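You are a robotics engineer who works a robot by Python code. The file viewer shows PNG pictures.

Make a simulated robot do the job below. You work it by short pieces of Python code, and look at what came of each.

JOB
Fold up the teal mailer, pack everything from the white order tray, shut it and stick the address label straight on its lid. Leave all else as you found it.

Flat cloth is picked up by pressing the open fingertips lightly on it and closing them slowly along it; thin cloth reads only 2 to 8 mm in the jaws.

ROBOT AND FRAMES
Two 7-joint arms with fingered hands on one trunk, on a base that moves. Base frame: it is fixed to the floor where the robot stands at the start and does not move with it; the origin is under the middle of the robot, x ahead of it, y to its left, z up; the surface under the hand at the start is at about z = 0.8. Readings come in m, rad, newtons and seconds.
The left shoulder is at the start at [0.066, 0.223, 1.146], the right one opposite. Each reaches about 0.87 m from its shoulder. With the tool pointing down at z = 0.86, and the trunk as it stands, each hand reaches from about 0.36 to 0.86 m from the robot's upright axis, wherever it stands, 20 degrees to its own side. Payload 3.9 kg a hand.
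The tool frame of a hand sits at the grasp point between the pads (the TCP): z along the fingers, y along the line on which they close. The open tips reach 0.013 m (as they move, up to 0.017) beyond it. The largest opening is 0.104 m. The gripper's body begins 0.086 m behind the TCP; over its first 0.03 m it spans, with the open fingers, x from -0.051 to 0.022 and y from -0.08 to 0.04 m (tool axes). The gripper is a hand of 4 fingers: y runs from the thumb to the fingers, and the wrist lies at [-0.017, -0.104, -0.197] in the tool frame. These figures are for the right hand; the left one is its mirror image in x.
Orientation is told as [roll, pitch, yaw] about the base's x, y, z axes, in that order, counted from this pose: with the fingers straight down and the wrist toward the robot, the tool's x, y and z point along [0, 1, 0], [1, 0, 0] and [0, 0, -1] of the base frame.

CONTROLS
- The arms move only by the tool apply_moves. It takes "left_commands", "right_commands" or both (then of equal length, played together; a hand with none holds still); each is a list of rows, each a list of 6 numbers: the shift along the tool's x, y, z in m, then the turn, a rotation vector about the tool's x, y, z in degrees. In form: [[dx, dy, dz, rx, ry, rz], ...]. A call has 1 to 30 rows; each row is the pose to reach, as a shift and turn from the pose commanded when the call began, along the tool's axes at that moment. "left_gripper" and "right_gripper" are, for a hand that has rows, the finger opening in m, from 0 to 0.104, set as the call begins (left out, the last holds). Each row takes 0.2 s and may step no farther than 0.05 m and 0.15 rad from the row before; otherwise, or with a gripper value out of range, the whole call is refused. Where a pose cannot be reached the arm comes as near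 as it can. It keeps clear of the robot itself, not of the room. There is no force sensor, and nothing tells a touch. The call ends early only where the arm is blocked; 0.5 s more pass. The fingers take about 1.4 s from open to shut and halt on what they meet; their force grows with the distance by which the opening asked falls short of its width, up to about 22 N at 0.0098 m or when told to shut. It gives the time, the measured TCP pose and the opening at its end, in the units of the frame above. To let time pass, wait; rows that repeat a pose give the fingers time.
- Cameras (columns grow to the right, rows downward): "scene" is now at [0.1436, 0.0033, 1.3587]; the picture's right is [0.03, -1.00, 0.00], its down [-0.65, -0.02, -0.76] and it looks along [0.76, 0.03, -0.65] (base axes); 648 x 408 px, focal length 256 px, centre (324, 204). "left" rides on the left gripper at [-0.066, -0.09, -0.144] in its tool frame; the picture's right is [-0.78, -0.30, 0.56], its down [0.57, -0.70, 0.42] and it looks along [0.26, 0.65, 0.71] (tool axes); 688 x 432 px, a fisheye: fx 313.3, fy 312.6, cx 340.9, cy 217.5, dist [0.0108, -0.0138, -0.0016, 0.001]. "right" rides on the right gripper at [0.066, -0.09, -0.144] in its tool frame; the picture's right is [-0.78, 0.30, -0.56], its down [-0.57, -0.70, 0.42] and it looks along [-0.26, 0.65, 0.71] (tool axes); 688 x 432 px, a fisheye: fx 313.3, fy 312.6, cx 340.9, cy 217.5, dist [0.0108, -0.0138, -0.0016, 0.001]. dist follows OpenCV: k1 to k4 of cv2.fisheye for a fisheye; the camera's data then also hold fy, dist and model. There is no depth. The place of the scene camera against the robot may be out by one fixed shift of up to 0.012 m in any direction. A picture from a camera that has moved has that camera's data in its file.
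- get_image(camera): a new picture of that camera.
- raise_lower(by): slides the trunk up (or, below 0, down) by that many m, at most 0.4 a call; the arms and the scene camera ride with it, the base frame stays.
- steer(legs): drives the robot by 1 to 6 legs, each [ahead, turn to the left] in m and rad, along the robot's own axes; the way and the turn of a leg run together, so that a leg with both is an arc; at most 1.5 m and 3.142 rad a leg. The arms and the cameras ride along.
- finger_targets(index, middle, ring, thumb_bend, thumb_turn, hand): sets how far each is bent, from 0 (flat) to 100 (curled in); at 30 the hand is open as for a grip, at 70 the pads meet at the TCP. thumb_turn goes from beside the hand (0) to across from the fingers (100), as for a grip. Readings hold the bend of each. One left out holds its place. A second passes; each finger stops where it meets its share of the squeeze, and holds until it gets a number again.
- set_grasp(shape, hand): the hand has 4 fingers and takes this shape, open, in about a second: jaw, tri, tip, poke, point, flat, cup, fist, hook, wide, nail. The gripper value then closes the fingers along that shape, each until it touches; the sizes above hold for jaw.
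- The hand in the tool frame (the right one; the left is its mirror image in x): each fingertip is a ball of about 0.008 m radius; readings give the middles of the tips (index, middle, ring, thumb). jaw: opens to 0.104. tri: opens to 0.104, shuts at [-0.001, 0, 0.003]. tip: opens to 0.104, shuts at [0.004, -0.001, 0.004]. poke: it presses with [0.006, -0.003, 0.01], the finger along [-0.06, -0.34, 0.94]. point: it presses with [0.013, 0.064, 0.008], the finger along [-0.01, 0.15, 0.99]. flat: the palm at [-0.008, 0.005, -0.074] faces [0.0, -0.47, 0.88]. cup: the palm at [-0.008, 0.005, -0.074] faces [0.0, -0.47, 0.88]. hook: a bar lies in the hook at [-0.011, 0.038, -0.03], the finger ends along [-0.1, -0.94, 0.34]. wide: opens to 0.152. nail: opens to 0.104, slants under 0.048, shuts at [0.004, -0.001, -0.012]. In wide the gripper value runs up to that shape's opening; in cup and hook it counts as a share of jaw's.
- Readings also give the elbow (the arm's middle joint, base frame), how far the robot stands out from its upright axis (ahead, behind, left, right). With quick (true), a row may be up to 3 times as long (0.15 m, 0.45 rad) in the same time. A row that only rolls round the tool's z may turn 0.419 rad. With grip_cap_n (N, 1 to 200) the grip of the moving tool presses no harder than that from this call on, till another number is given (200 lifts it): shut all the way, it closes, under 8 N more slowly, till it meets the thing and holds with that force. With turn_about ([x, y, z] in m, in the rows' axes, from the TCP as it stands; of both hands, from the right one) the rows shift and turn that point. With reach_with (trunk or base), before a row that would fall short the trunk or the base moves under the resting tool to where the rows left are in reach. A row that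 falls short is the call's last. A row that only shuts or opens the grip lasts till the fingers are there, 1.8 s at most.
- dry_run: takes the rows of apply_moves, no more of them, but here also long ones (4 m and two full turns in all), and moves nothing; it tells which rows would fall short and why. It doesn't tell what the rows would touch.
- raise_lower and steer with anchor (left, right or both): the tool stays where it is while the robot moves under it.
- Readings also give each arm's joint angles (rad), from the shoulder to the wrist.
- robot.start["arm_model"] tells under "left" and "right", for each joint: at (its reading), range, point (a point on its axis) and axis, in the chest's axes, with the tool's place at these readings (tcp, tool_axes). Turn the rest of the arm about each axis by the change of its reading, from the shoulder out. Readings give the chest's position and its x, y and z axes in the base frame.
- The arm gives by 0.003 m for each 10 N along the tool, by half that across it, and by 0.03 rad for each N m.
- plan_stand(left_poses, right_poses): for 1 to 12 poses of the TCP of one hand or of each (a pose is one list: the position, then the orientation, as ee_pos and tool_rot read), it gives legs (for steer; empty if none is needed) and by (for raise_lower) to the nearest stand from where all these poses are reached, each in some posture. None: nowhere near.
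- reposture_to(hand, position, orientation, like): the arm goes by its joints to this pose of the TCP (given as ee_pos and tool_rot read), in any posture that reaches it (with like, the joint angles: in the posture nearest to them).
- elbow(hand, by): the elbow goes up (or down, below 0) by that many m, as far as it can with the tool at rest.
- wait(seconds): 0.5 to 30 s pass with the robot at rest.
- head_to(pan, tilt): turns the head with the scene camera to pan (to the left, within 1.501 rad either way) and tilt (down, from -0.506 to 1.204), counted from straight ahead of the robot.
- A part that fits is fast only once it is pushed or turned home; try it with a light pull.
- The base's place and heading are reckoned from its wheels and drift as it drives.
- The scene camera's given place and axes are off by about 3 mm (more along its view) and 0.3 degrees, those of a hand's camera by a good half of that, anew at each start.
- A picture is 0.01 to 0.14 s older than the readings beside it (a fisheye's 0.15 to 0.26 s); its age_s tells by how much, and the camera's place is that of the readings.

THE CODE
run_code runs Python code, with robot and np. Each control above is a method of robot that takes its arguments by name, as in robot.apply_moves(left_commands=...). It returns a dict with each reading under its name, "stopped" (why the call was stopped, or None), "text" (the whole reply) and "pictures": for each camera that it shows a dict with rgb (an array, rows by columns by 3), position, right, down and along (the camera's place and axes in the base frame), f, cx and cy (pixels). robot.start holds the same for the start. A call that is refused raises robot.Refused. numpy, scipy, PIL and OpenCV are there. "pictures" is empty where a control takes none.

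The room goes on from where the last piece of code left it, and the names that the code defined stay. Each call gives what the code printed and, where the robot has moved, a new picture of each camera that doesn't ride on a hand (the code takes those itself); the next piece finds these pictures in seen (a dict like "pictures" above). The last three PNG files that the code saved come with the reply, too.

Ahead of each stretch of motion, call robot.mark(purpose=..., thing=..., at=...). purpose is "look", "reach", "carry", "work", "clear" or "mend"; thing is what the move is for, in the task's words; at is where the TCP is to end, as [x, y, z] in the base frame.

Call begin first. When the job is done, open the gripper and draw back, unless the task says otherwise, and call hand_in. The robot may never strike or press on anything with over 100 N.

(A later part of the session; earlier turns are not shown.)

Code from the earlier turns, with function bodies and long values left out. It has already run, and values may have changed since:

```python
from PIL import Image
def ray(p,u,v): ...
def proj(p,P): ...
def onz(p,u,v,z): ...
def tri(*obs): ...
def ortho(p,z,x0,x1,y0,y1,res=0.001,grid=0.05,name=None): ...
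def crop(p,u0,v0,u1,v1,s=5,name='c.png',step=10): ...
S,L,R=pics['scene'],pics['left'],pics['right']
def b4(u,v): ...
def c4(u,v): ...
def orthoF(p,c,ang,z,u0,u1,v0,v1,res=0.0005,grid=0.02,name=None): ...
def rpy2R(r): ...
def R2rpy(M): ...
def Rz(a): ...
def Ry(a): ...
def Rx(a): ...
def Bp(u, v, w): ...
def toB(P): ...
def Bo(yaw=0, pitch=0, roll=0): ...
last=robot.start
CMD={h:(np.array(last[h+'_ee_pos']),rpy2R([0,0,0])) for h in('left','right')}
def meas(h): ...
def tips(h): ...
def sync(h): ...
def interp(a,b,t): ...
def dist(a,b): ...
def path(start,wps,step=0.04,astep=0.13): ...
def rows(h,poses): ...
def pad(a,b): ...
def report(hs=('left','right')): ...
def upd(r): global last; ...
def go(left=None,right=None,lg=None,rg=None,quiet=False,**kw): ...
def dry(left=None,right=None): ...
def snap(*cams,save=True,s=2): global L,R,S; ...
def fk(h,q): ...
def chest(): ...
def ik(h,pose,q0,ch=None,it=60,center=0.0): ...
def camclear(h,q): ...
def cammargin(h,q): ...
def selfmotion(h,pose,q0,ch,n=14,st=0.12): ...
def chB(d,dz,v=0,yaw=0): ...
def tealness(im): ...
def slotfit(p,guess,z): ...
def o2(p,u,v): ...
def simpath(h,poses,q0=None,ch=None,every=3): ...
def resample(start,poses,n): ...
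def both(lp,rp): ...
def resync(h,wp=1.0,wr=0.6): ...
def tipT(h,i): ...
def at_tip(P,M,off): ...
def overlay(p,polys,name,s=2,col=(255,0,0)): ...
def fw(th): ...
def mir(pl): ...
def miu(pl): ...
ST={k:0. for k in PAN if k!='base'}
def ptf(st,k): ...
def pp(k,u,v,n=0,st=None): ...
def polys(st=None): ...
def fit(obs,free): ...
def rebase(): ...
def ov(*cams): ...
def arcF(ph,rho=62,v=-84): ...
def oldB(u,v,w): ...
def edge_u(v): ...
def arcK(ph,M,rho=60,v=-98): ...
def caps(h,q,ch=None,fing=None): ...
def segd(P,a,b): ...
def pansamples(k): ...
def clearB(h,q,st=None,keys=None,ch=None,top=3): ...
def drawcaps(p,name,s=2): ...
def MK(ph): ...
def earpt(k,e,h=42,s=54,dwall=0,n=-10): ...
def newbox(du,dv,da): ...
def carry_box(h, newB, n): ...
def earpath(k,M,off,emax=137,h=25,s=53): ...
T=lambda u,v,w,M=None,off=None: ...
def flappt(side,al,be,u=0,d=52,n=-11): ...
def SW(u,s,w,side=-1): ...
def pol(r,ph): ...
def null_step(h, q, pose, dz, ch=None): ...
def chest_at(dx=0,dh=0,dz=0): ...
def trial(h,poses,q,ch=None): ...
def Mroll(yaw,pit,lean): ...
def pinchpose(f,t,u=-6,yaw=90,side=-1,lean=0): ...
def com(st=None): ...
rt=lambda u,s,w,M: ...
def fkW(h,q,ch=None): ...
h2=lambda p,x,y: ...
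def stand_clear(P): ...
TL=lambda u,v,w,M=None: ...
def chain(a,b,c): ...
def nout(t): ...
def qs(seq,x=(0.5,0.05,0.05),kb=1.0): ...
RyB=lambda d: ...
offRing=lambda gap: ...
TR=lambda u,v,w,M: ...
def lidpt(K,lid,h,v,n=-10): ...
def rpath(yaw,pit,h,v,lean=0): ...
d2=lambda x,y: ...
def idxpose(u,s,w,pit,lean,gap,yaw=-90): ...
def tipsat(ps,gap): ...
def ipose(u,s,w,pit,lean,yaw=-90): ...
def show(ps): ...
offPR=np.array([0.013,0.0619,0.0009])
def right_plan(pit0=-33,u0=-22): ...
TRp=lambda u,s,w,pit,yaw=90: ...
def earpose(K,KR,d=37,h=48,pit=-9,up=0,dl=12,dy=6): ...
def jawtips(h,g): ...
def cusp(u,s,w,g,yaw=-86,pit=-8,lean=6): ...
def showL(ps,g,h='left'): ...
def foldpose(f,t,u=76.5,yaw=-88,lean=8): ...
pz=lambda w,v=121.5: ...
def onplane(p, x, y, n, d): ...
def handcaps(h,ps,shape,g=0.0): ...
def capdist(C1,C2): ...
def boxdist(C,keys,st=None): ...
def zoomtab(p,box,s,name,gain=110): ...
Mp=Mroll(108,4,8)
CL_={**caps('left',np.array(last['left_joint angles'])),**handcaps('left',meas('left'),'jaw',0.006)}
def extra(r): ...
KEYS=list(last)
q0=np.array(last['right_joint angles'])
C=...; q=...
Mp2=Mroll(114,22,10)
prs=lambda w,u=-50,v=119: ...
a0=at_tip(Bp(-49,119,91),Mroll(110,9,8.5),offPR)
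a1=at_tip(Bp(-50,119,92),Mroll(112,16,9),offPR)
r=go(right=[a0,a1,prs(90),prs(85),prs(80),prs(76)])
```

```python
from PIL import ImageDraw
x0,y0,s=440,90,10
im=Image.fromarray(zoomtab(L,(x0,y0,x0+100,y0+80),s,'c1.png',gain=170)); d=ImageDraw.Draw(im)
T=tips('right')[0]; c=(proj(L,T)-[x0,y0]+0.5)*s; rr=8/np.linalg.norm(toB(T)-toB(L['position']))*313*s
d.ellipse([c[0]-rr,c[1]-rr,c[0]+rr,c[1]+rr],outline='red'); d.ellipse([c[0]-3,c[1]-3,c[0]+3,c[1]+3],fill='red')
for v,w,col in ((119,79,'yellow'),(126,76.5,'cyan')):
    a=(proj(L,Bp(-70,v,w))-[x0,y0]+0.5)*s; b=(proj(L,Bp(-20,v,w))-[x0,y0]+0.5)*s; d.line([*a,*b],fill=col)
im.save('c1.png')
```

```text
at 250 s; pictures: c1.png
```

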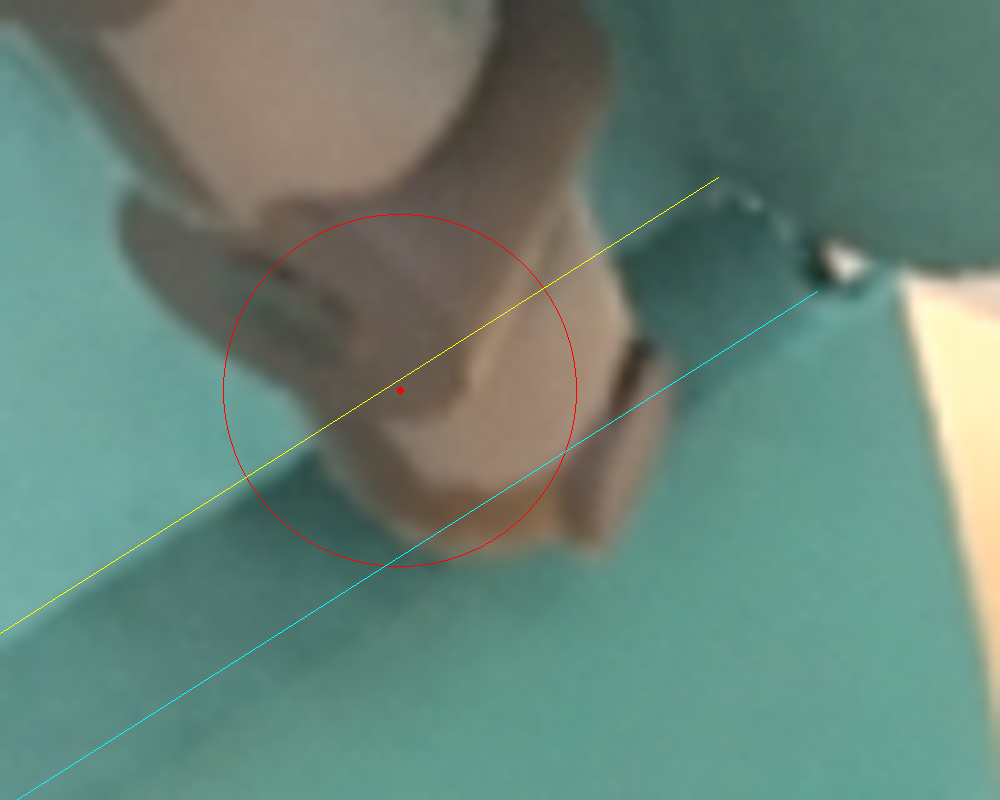

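```python
prs=lambda w,u=-49,v=113.5: at_tip(Bp(u,v,w),Mp2,offPR)
r=go(right=[prs(86,v=118),prs(88,v=113.5),prs(88),prs(83),prs(79),prs(76)]); report(['left']); print(extra(r),last['right_fingertips'][0])
def lookpress():
    snap('left','right',save=False)
    im=Image.fromarray(zoomtab(L,(x0,y0,x0+100,y0+80),s,'c1.png',gain=170)); d=ImageDraw.Draw(im)
    T=tips('right')[0]; c=(proj(L,T)-[x0,y0]+0.5)*s; d.ellipse([c[0]-3,c[1]-3,c[0]+3,c[1]+3],fill='red')
    for v,w,col in ((119,79,'yellow'),(126,76.5,'cyan')):
        a=(proj(L,Bp(-70,v,w))-[x0,y0]+0.5)*s; b=(proj(L,Bp(-20,v,w))-[x0,y0]+0.5)*s; d.line([*a,*b],fill=col)
    im.save('c1.png'); zoomtab(R,(270,190,400,330),7,'c2.png')
lookpress()
```

```text
right tcpB [-9.9 67.3 99.5] errB [0.4 0.6 5.9] aerr [1.6 0.6 0.1] gap 0.0958 point bend [30.0, 100.0, 100.0, 100.0, 87.0]
   tipsB [[-49.3, 114.4, 84.7], [3.8, 84.2, 152.4], [21.9, 91.7, 156.0], [-39.8, 93.5, 119.0]] q [1.717, 0.396, -2.299, 1.283, -0.288, 0.627, 1.97]
left tcpB [ 52.6 125.4  43.5] errB [ 0.2 -0.6  5.5] aerr [-0.2 -0.2 -0.1] gap 0.0144 jaw bend [66.0, 64.0, 65.0, 67.0, 100.0]
   tipsB [[46.1, 110.3, 42.0], [64.9, 110.4, 42.0], [84.9, 113.2, 43.7], [52.3, 131.1, 42.5]] q [1.028, 0.524, -1.182, 0.956, 2.04, -1.216, -1.6]
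[] [0.0135, 0.0618, 0.0]
at 252 s; pictures: scene, c1.png, c2.png
```

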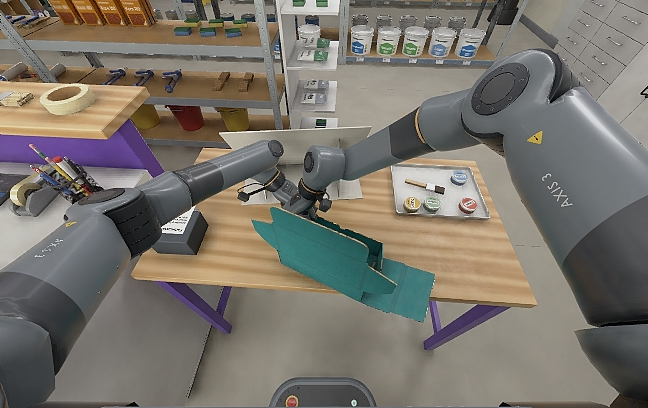

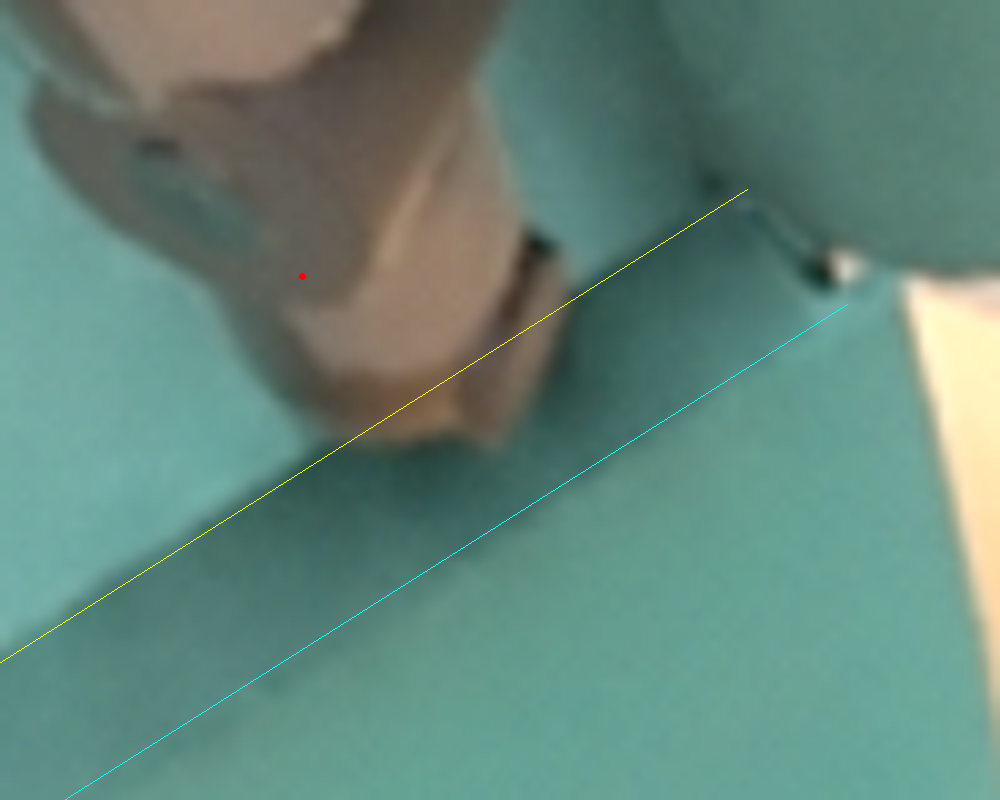

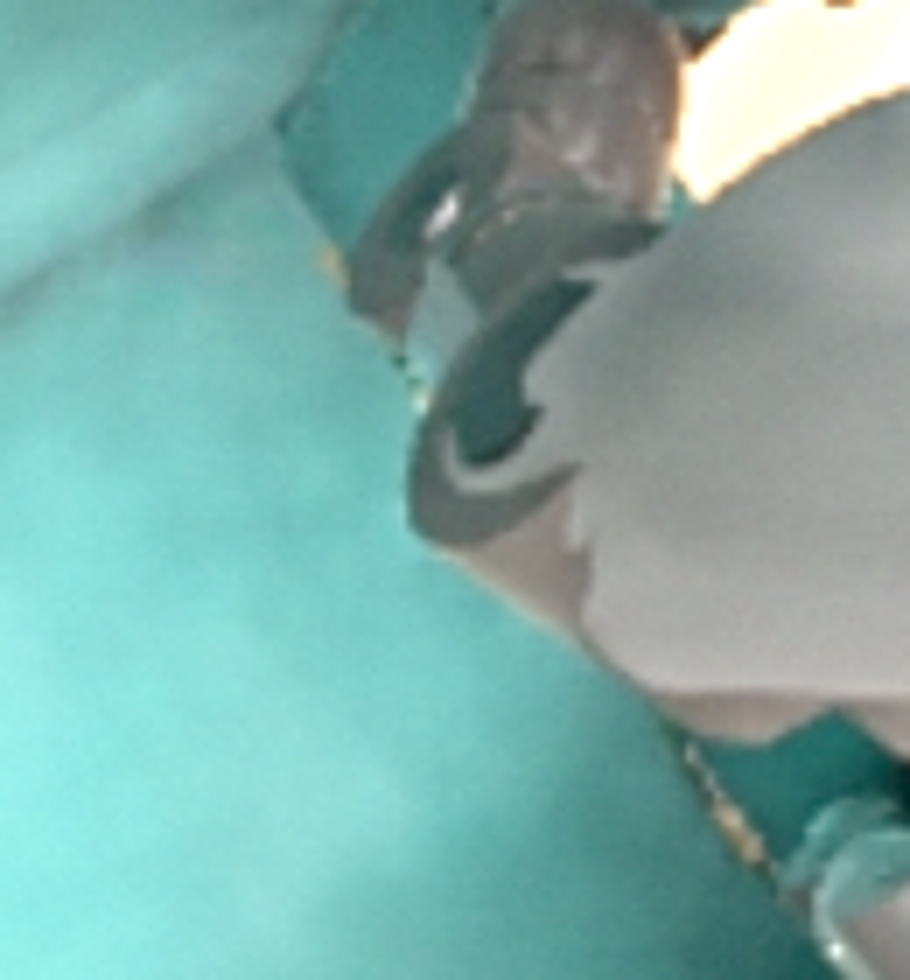

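```python
r=go(right=[prs(73),prs(70),prs(67)]); report(['left']); print(extra(r),last['right_fingertips'][0])
lookpress()
```

```text
right tcpB [-10.5  66.4  84.6] errB [-0.2 -0.2  0. ] aerr [ 0.6  0.2 -0.2] gap 0.0 point bend [27.0, 100.0, 100.0, 100.0, 87.0]
   tipsB [[-51.4, 118.2, 69.6], [2.8, 84.1, 137.3], [20.8, 91.5, 141.1], [-40.5, 93.1, 103.4]] q [1.698, 0.367, -2.314, 1.255, -0.288, 0.618, 1.977]
left tcpB [ 52.8 124.4  42.1] errB [ 0.4 -1.6  4.1] aerr [-0.3  0.1 -0.2] gap 0.0148 jaw bend [65.0, 65.0, 66.0, 67.0, 100.0]
   tipsB [[45.5, 108.3, 40.9], [65.1, 109.4, 40.5], [85.2, 114.1, 41.9], [50.5, 128.1, 41.9]] q [1.028, 0.525, -1.183, 0.963, 2.042, -1.216, -1.597]
[] [0.0134, 0.0663, -0.0024]
at 253 s; pictures: scene, c1.png, c2.png
```

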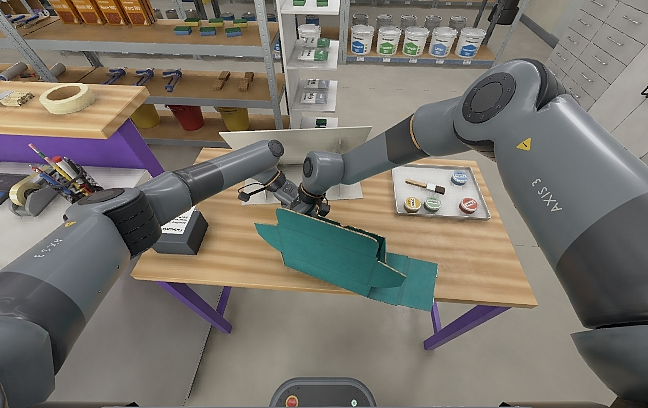

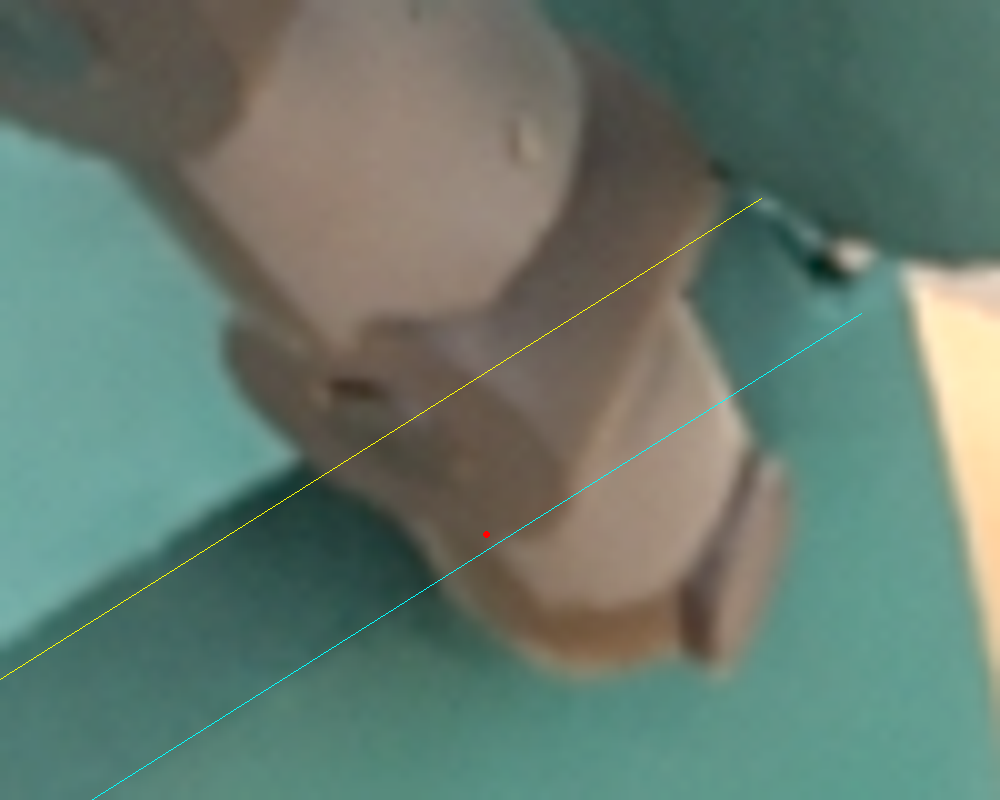

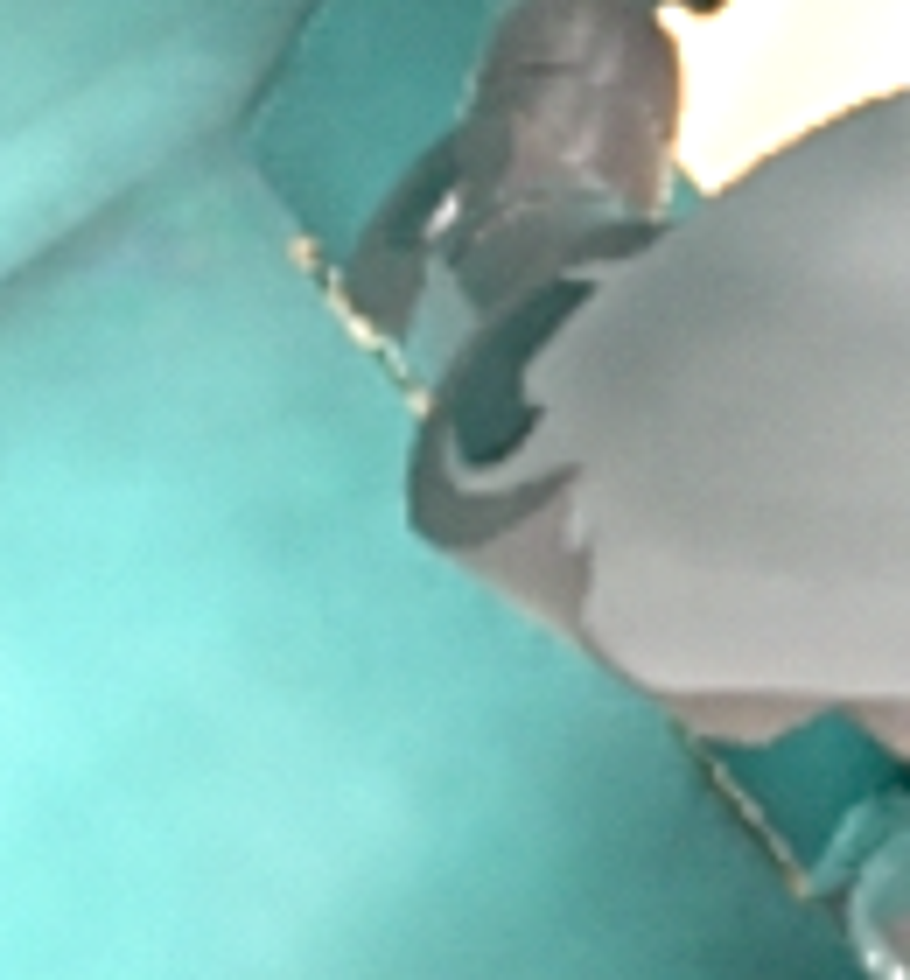

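```python
print(r['text'])
snap('scene','left','right')
```

```text
time: 252.8
left_ee_pos: [0.6471, -0.0517, 0.8456]
left_tool_rot: [-0.019, -0.11, -1.687]
left_finger_gap: 0.0148
left_shape: jaw
left_bend: [65.0, 65.0, 66.0, 67.0, 100.0]
left_fingertips: [[-0.0086, 0.0152, 0.0031], [0.011, 0.0157, 0.0031], [0.0314, 0.0129, 0.001], [-0.002, -0.0039, -0.0002]]
left_joint angles: [1.028, 0.525, -1.183, 0.963, 2.042, -1.216, -1.597]
left_elbow: [0.3659, 0.1106, 1.1786]
right_ee_pos: [0.5735, -0.0959, 0.8881]
right_tool_rot: [0.167, 0.297, 1.843]
right_finger_gap: 0.0
right_shape: point
right_bend: [27.0, 100.0, 100.0, 100.0, 87.0]
right_fingertips: [[0.0134, 0.0663, -0.0024], [-0.0107, -0.0062, -0.0558], [-0.0294, -0.0088, -0.0621], [0.0192, 0.0303, -0.0261]]
right_joint angles: [1.698, 0.367, -2.314, 1.255, -0.288, 0.618, 1.977]
right_elbow: [0.5378, -0.3671, 1.3298]
right joints allow a turn about the tool's z of: [0.524, -0.873]
trunk travel left (down, up): [-0.743, 0.197]
robot x, y, heading: [0.1122, -0.2641, 0.263]
stands out: [0.685, 0.241, 0.367, 0.288]
chest position: [0.1144, -0.2657, 1.2893]
chest axes: [[0.9648, 0.2628, 0.0007], [-0.2628, 0.9648, 0.0], [-0.0007, -0.0002, 1.0]]
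head pan, tilt: [0.0, 0.901]
at 253 s; pictures: scene.png, left.png, right.png
```

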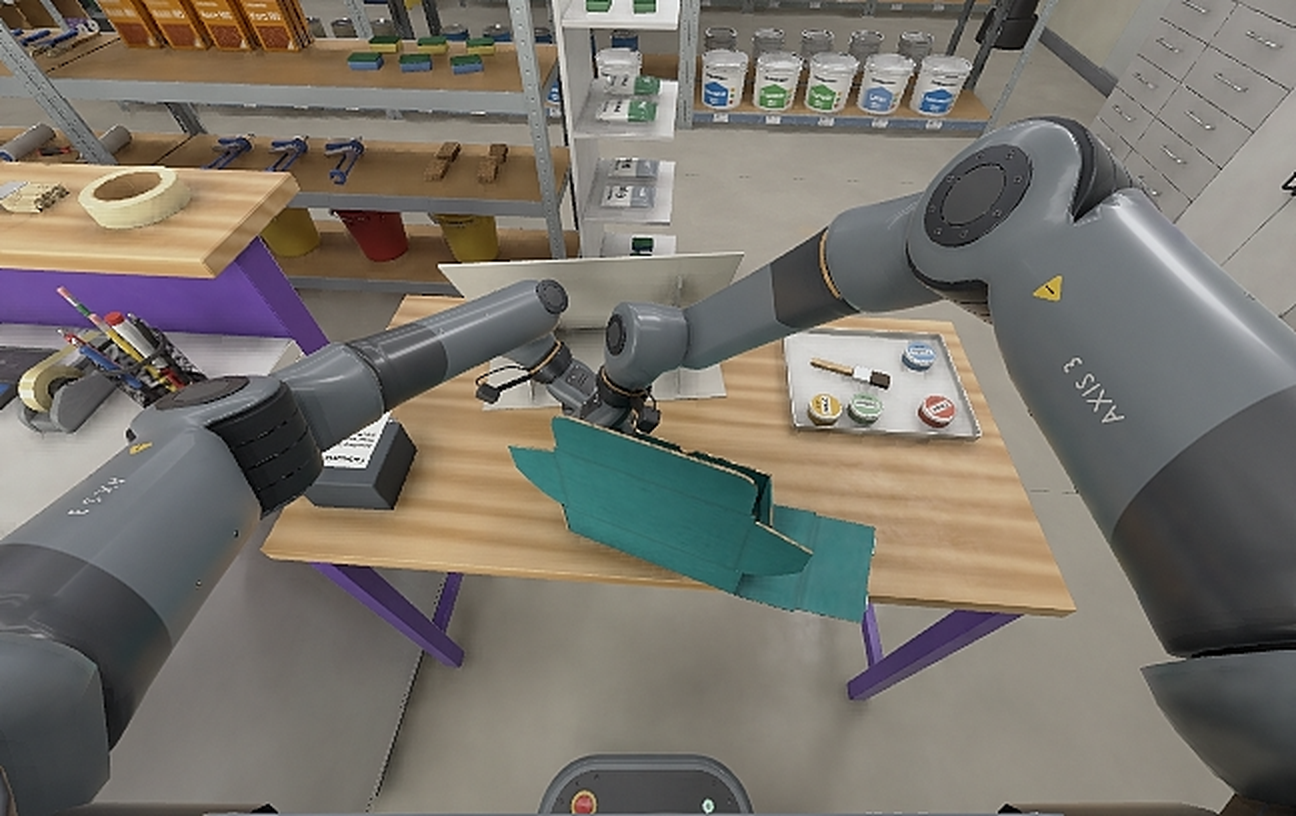

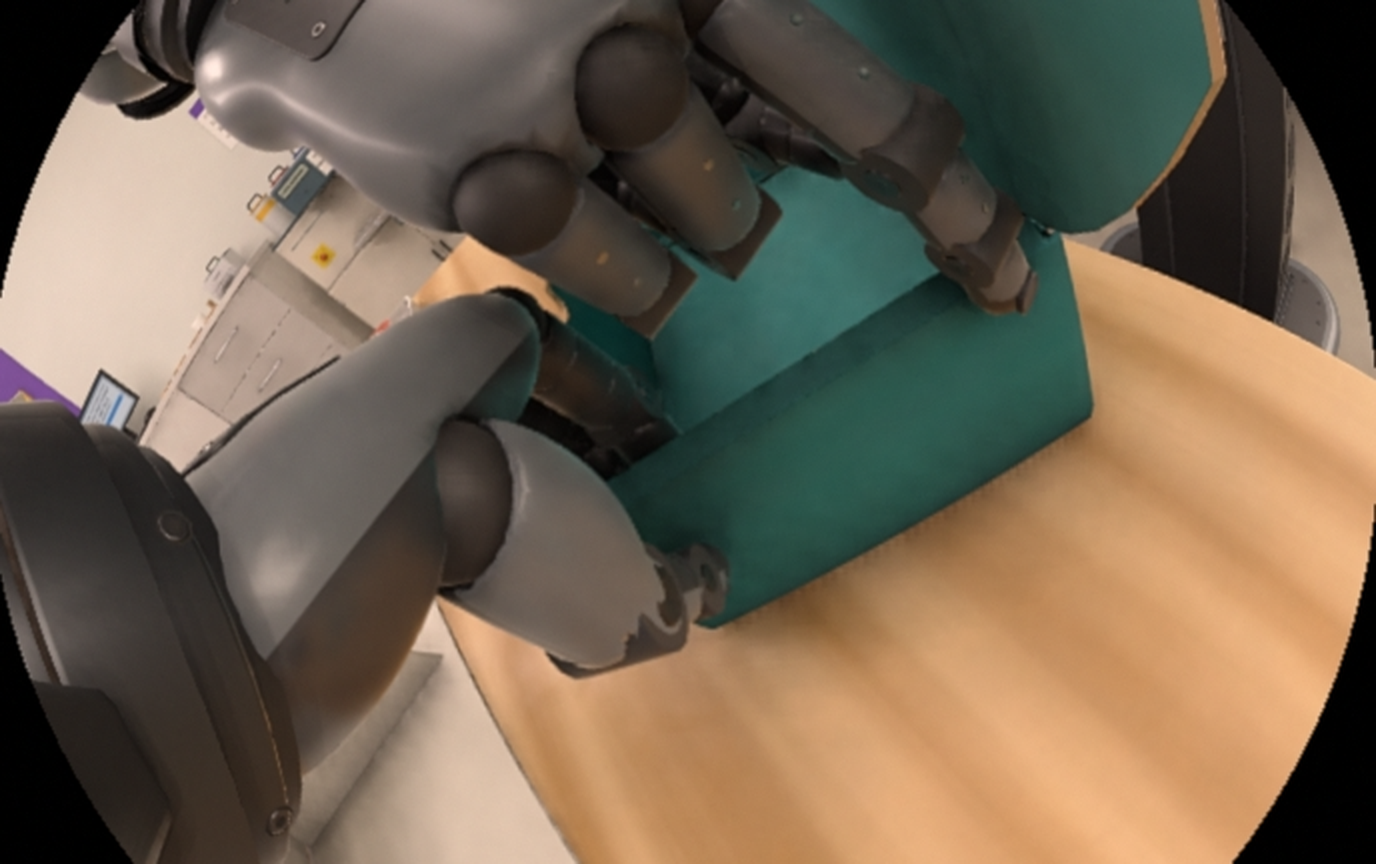

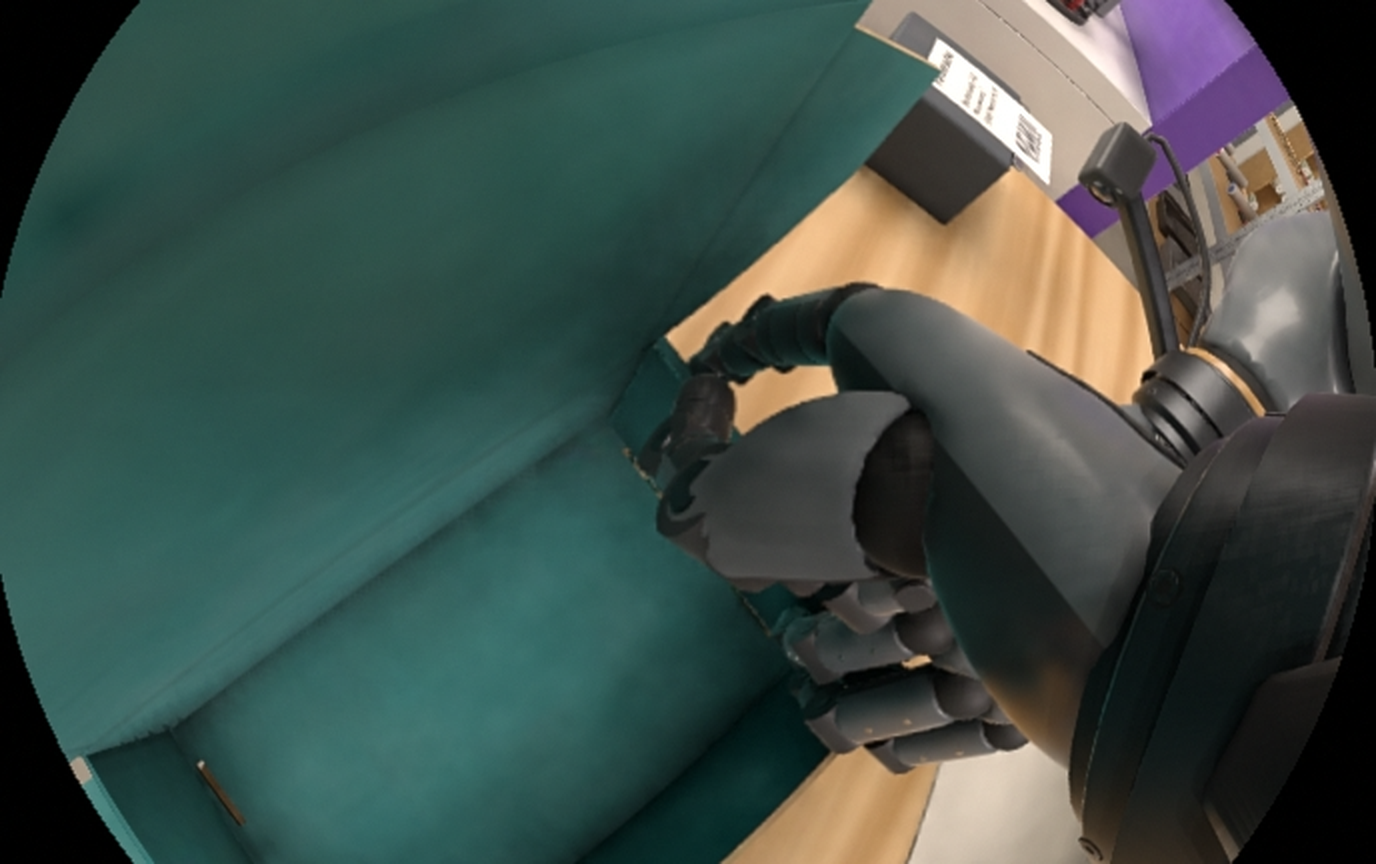

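```python
snap('scene','left','right',save=False)
print([ (p.get('age_s'),) for p in (S,L,R)], [k for k in L if k!='rgb'])
ST.update(AL=89,K=90)
ov('scene','left','right')
```

```text
[(0.022,), (0.26,), (0.195,)] ['position', 'right', 'down', 'along', 'f', 'cx', 'cy', 'fy', 'dist', 'model', 'age_s']
at 253 s; pictures: scene.png, left.png, right.png
```

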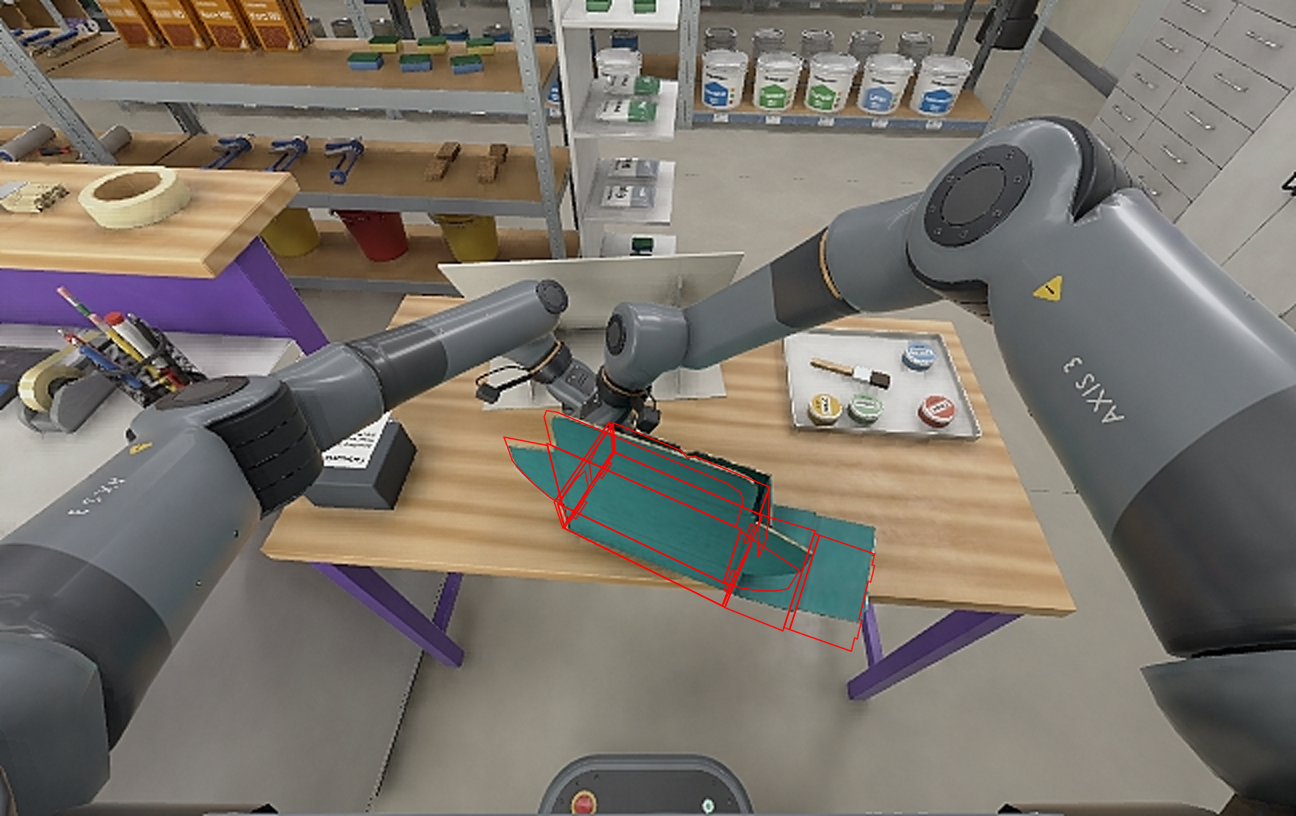

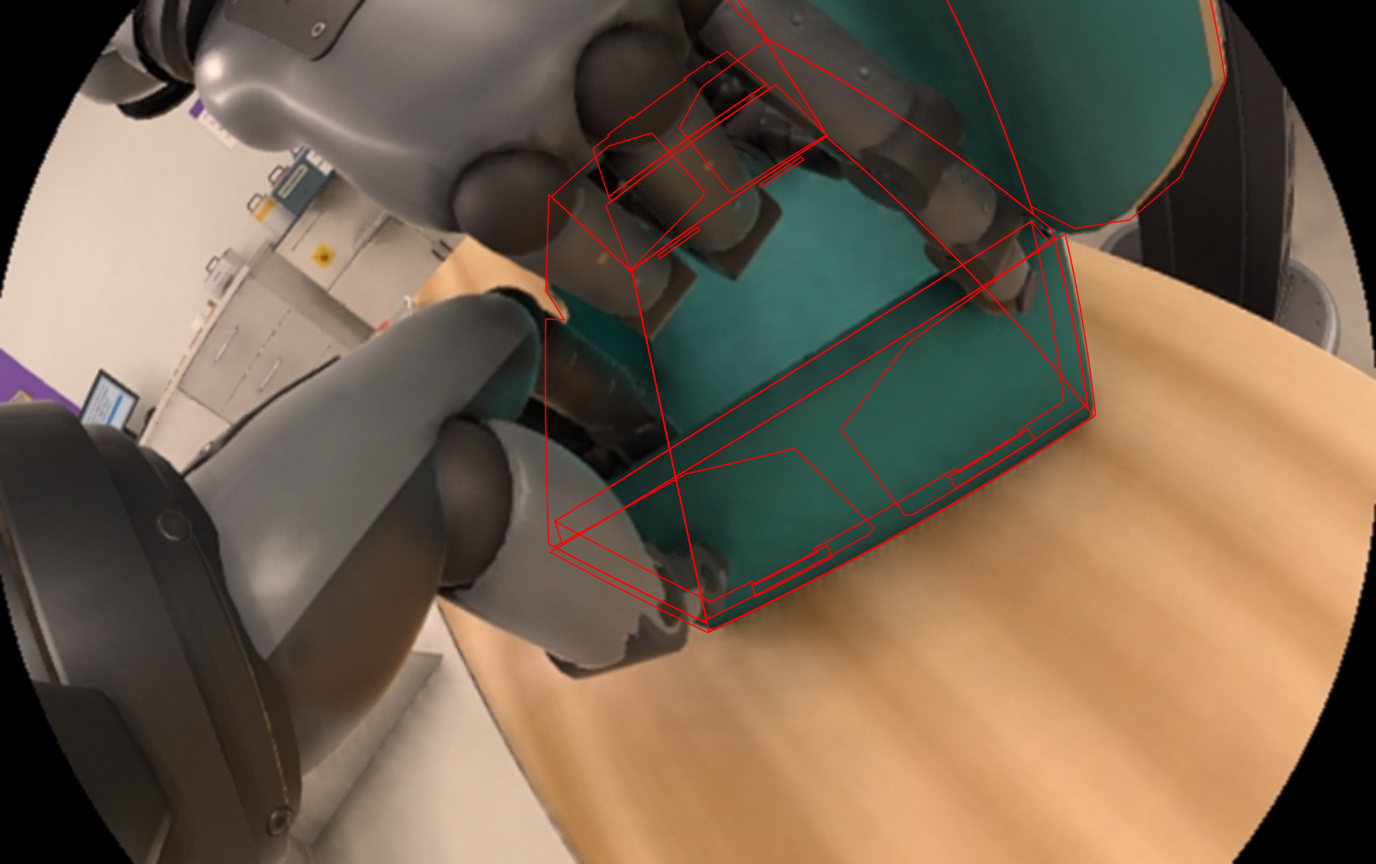

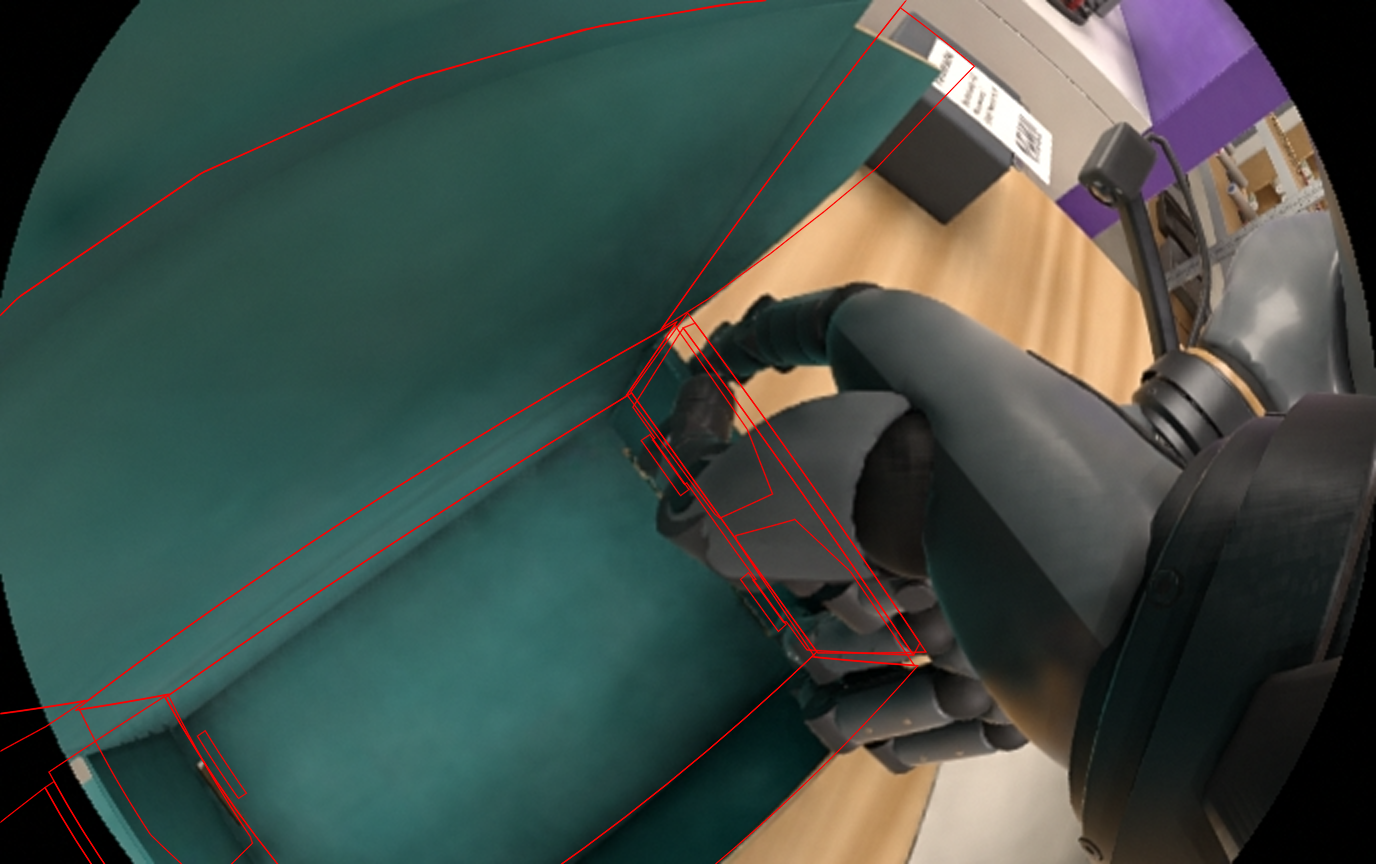

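```python
Mp3=Mroll(113,14,10)
robot.mark(purpose='mend',thing='teal mailer: ease the pinch and set the finger back on the wall top',at=list(map(float,at_tip(Bp(-49,112,97),Mp3,offPR)[0])))
lp=(CMD['left'][0]+np.array([0,0,0.0025]),CMD['left'][1])
r=go(right=[prs(80,v=116),at_tip(Bp(-49,116,93),Mroll(113.5,18,10),offPR),at_tip(Bp(-49,112,97),Mp3,offPR)]+[at_tip(Bp(-49,112,97),Mp3,offPR)]*2,left=[lp]*5,lg=0.0,grip_cap_n=5); print(extra(r))
snap('scene','left','right',save=False); ov('left','right'); zoomtab(R,(270,190,400,340),7,'c1.png')
```

```text
left tcpB [ 51.7 122.9  41.7] errB [-0.7 -3.1  1.2] aerr [-0.3  0.1 -0. ] gap 0.014 jaw bend [65.0, 65.0, 65.0, 75.0, 100.0]
   tipsB [[45.1, 105.6, 41.0], [64.0, 108.0, 40.6], [83.7, 111.4, 42.0], [48.7, 129.3, 40.5]] q [1.025, 0.531, -1.183, 0.972, 2.04, -1.211, -1.59]
right tcpB [-10.   62.7 107.1] errB [1.4 0.7 0.6] aerr [ 0.  -0.1  0.1] gap 0.0 point bend [29.0, 100.0, 100.0, 100.0, 87.0]
   tipsB [[-47.8, 112.5, 98.6], [6.4, 73.7, 160.7], [24.9, 80.2, 164.3], [-38.1, 87.9, 130.3]] q [1.674, 0.522, -2.236, 1.389, -0.288, 0.548, 1.908]
["left joints allow a turn about the tool's z of: [0.349, -0.698]"]
at 254 s; pictures: scene, left.png, right.png, c1.png
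```

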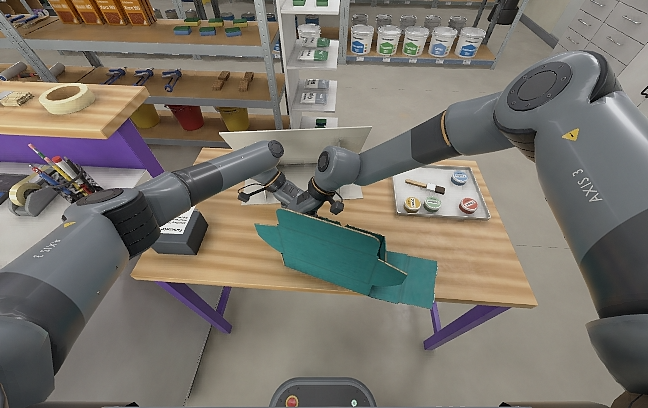

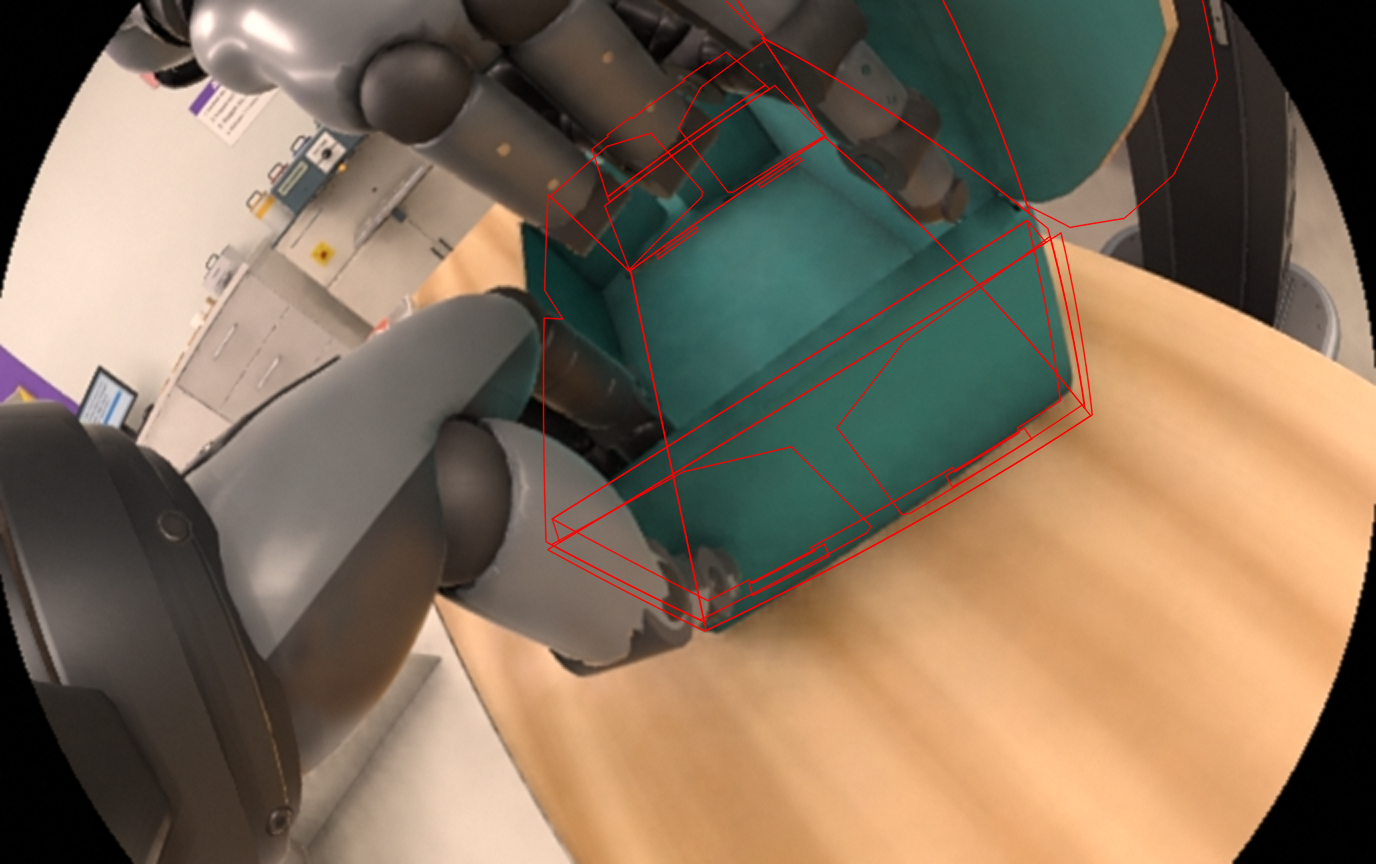

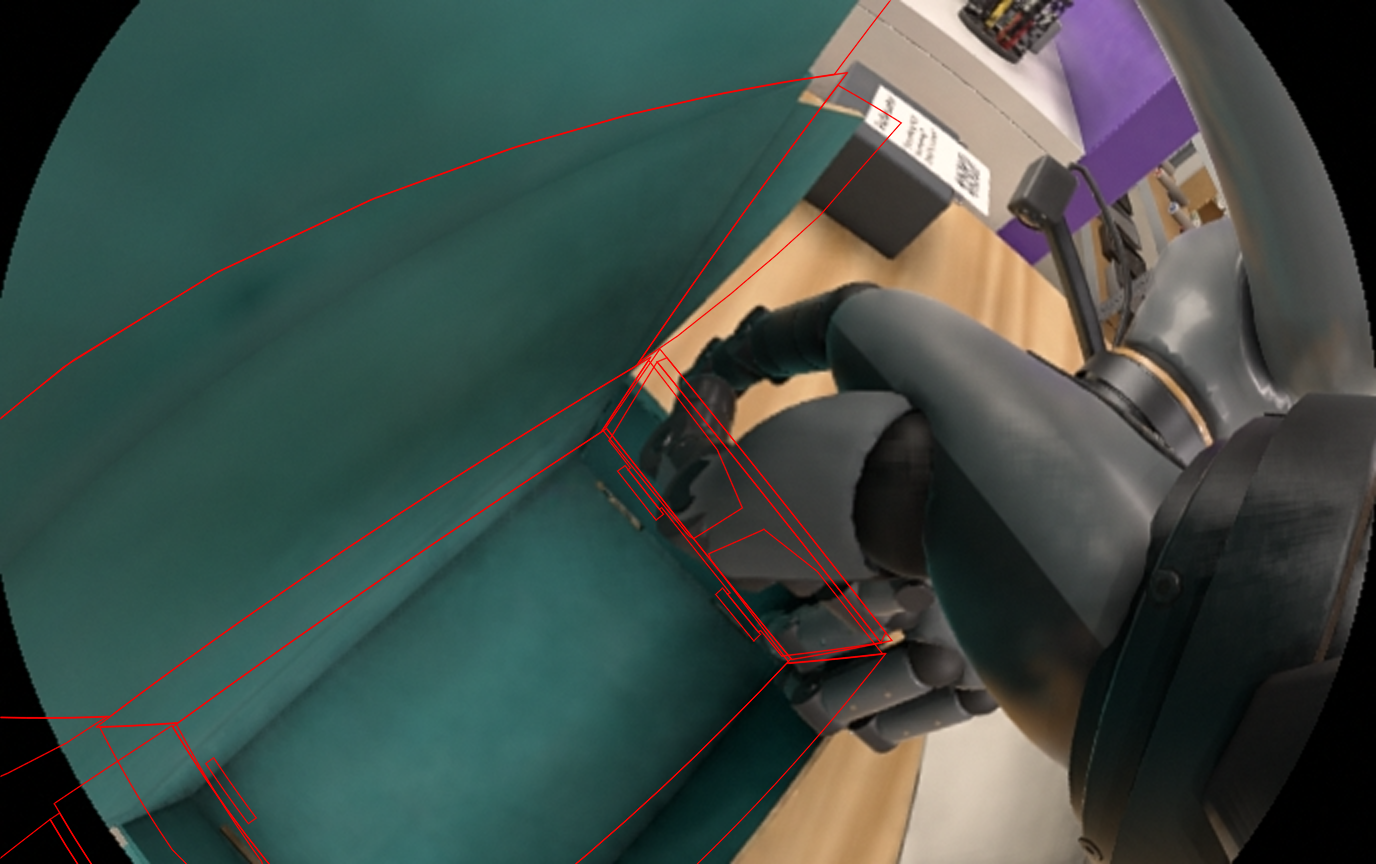

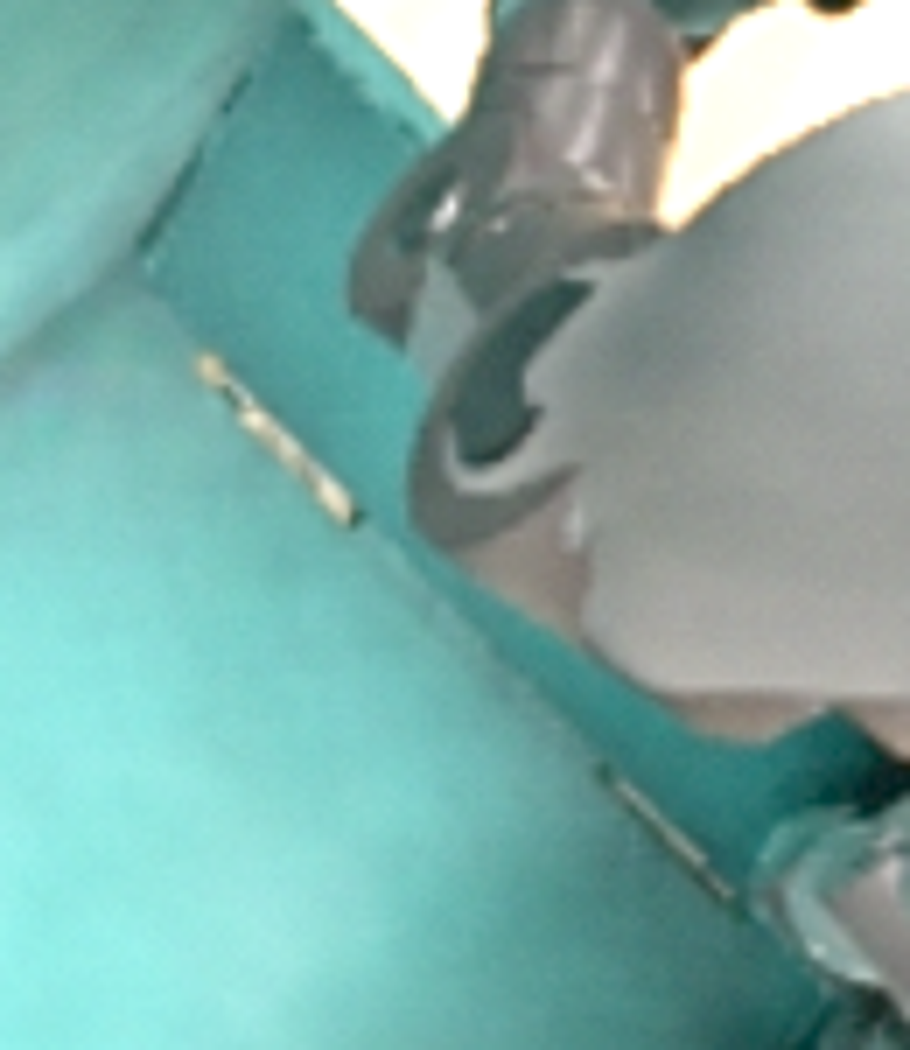

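```python
ST.update(da=5,du=10)
obs=[(L,(603,290),'base',(73.4,-121)),(L,(777,159),'base',(-73.4,-121)),(L,(1072,391),'base',(-73.4,127)),(L,(716,634),'base',(73.4,127)),(L,(522,223),'F',(148,-121)),
(R,(582,455),'base',(-72,116)),(R,(619,505),'base',(-38,117)),(R,(733,620),'base',(38,117)),(R,(195,792),'base',(-72,-120)),(R,(632,372),'K',(-148,121))]
fit(obs,['du','dv','da','K','F']); rebase(); report()
zoomtab(L,(420,80,540,180),8,'c1.png',gain=170); zoomtab(R,(300,175,350,225),16,'c2.png',gain=140)
ov('left')
```

```text
{'du': 12.4, 'dv': -5.6, 'da': 6.1, 'K': 91.3, 'F': 89.6} res [3.7 4.  0.6 2.5 1.7 4.3 2.4 1.2 1.  2.9]
{'c': array([ 0.5816215 , -0.17110954]), 'a': -5.415781713425156, 'z': 0.8035}
left tcpB [ 52.6 123.6  41.7] errB [-1.1 -3.   1.2] aerr [-0.3  0.1 -0. ] gap 0.014 jaw bend [65.0, 65.0, 65.0, 75.0, 100.0]
   tipsB [[44.3, 107.2, 41.0], [63.3, 107.6, 40.6], [83.2, 108.9, 42.0], [50.4, 130.4, 40.5]] q [1.025, 0.531, -1.183, 0.972, 2.04, -1.211, -1.59]
right tcpB [-15.1  70.3 107.1] errB [1.5 0.5 0.6] aerr [ 0.  -0.1  0.1] gap 0.0 point bend [29.0, 100.0, 100.0, 100.0, 87.0]
   tipsB [[-47.4, 123.8, 98.6], [2.4, 79.6, 160.7], [21.4, 84.0, 164.3], [-40.4, 98.4, 130.3]] q [1.674, 0.522, -2.236, 1.389, -0.288, 0.548, 1.908]
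at 254 s; pictures: c1.png, c2.png, left.png
```

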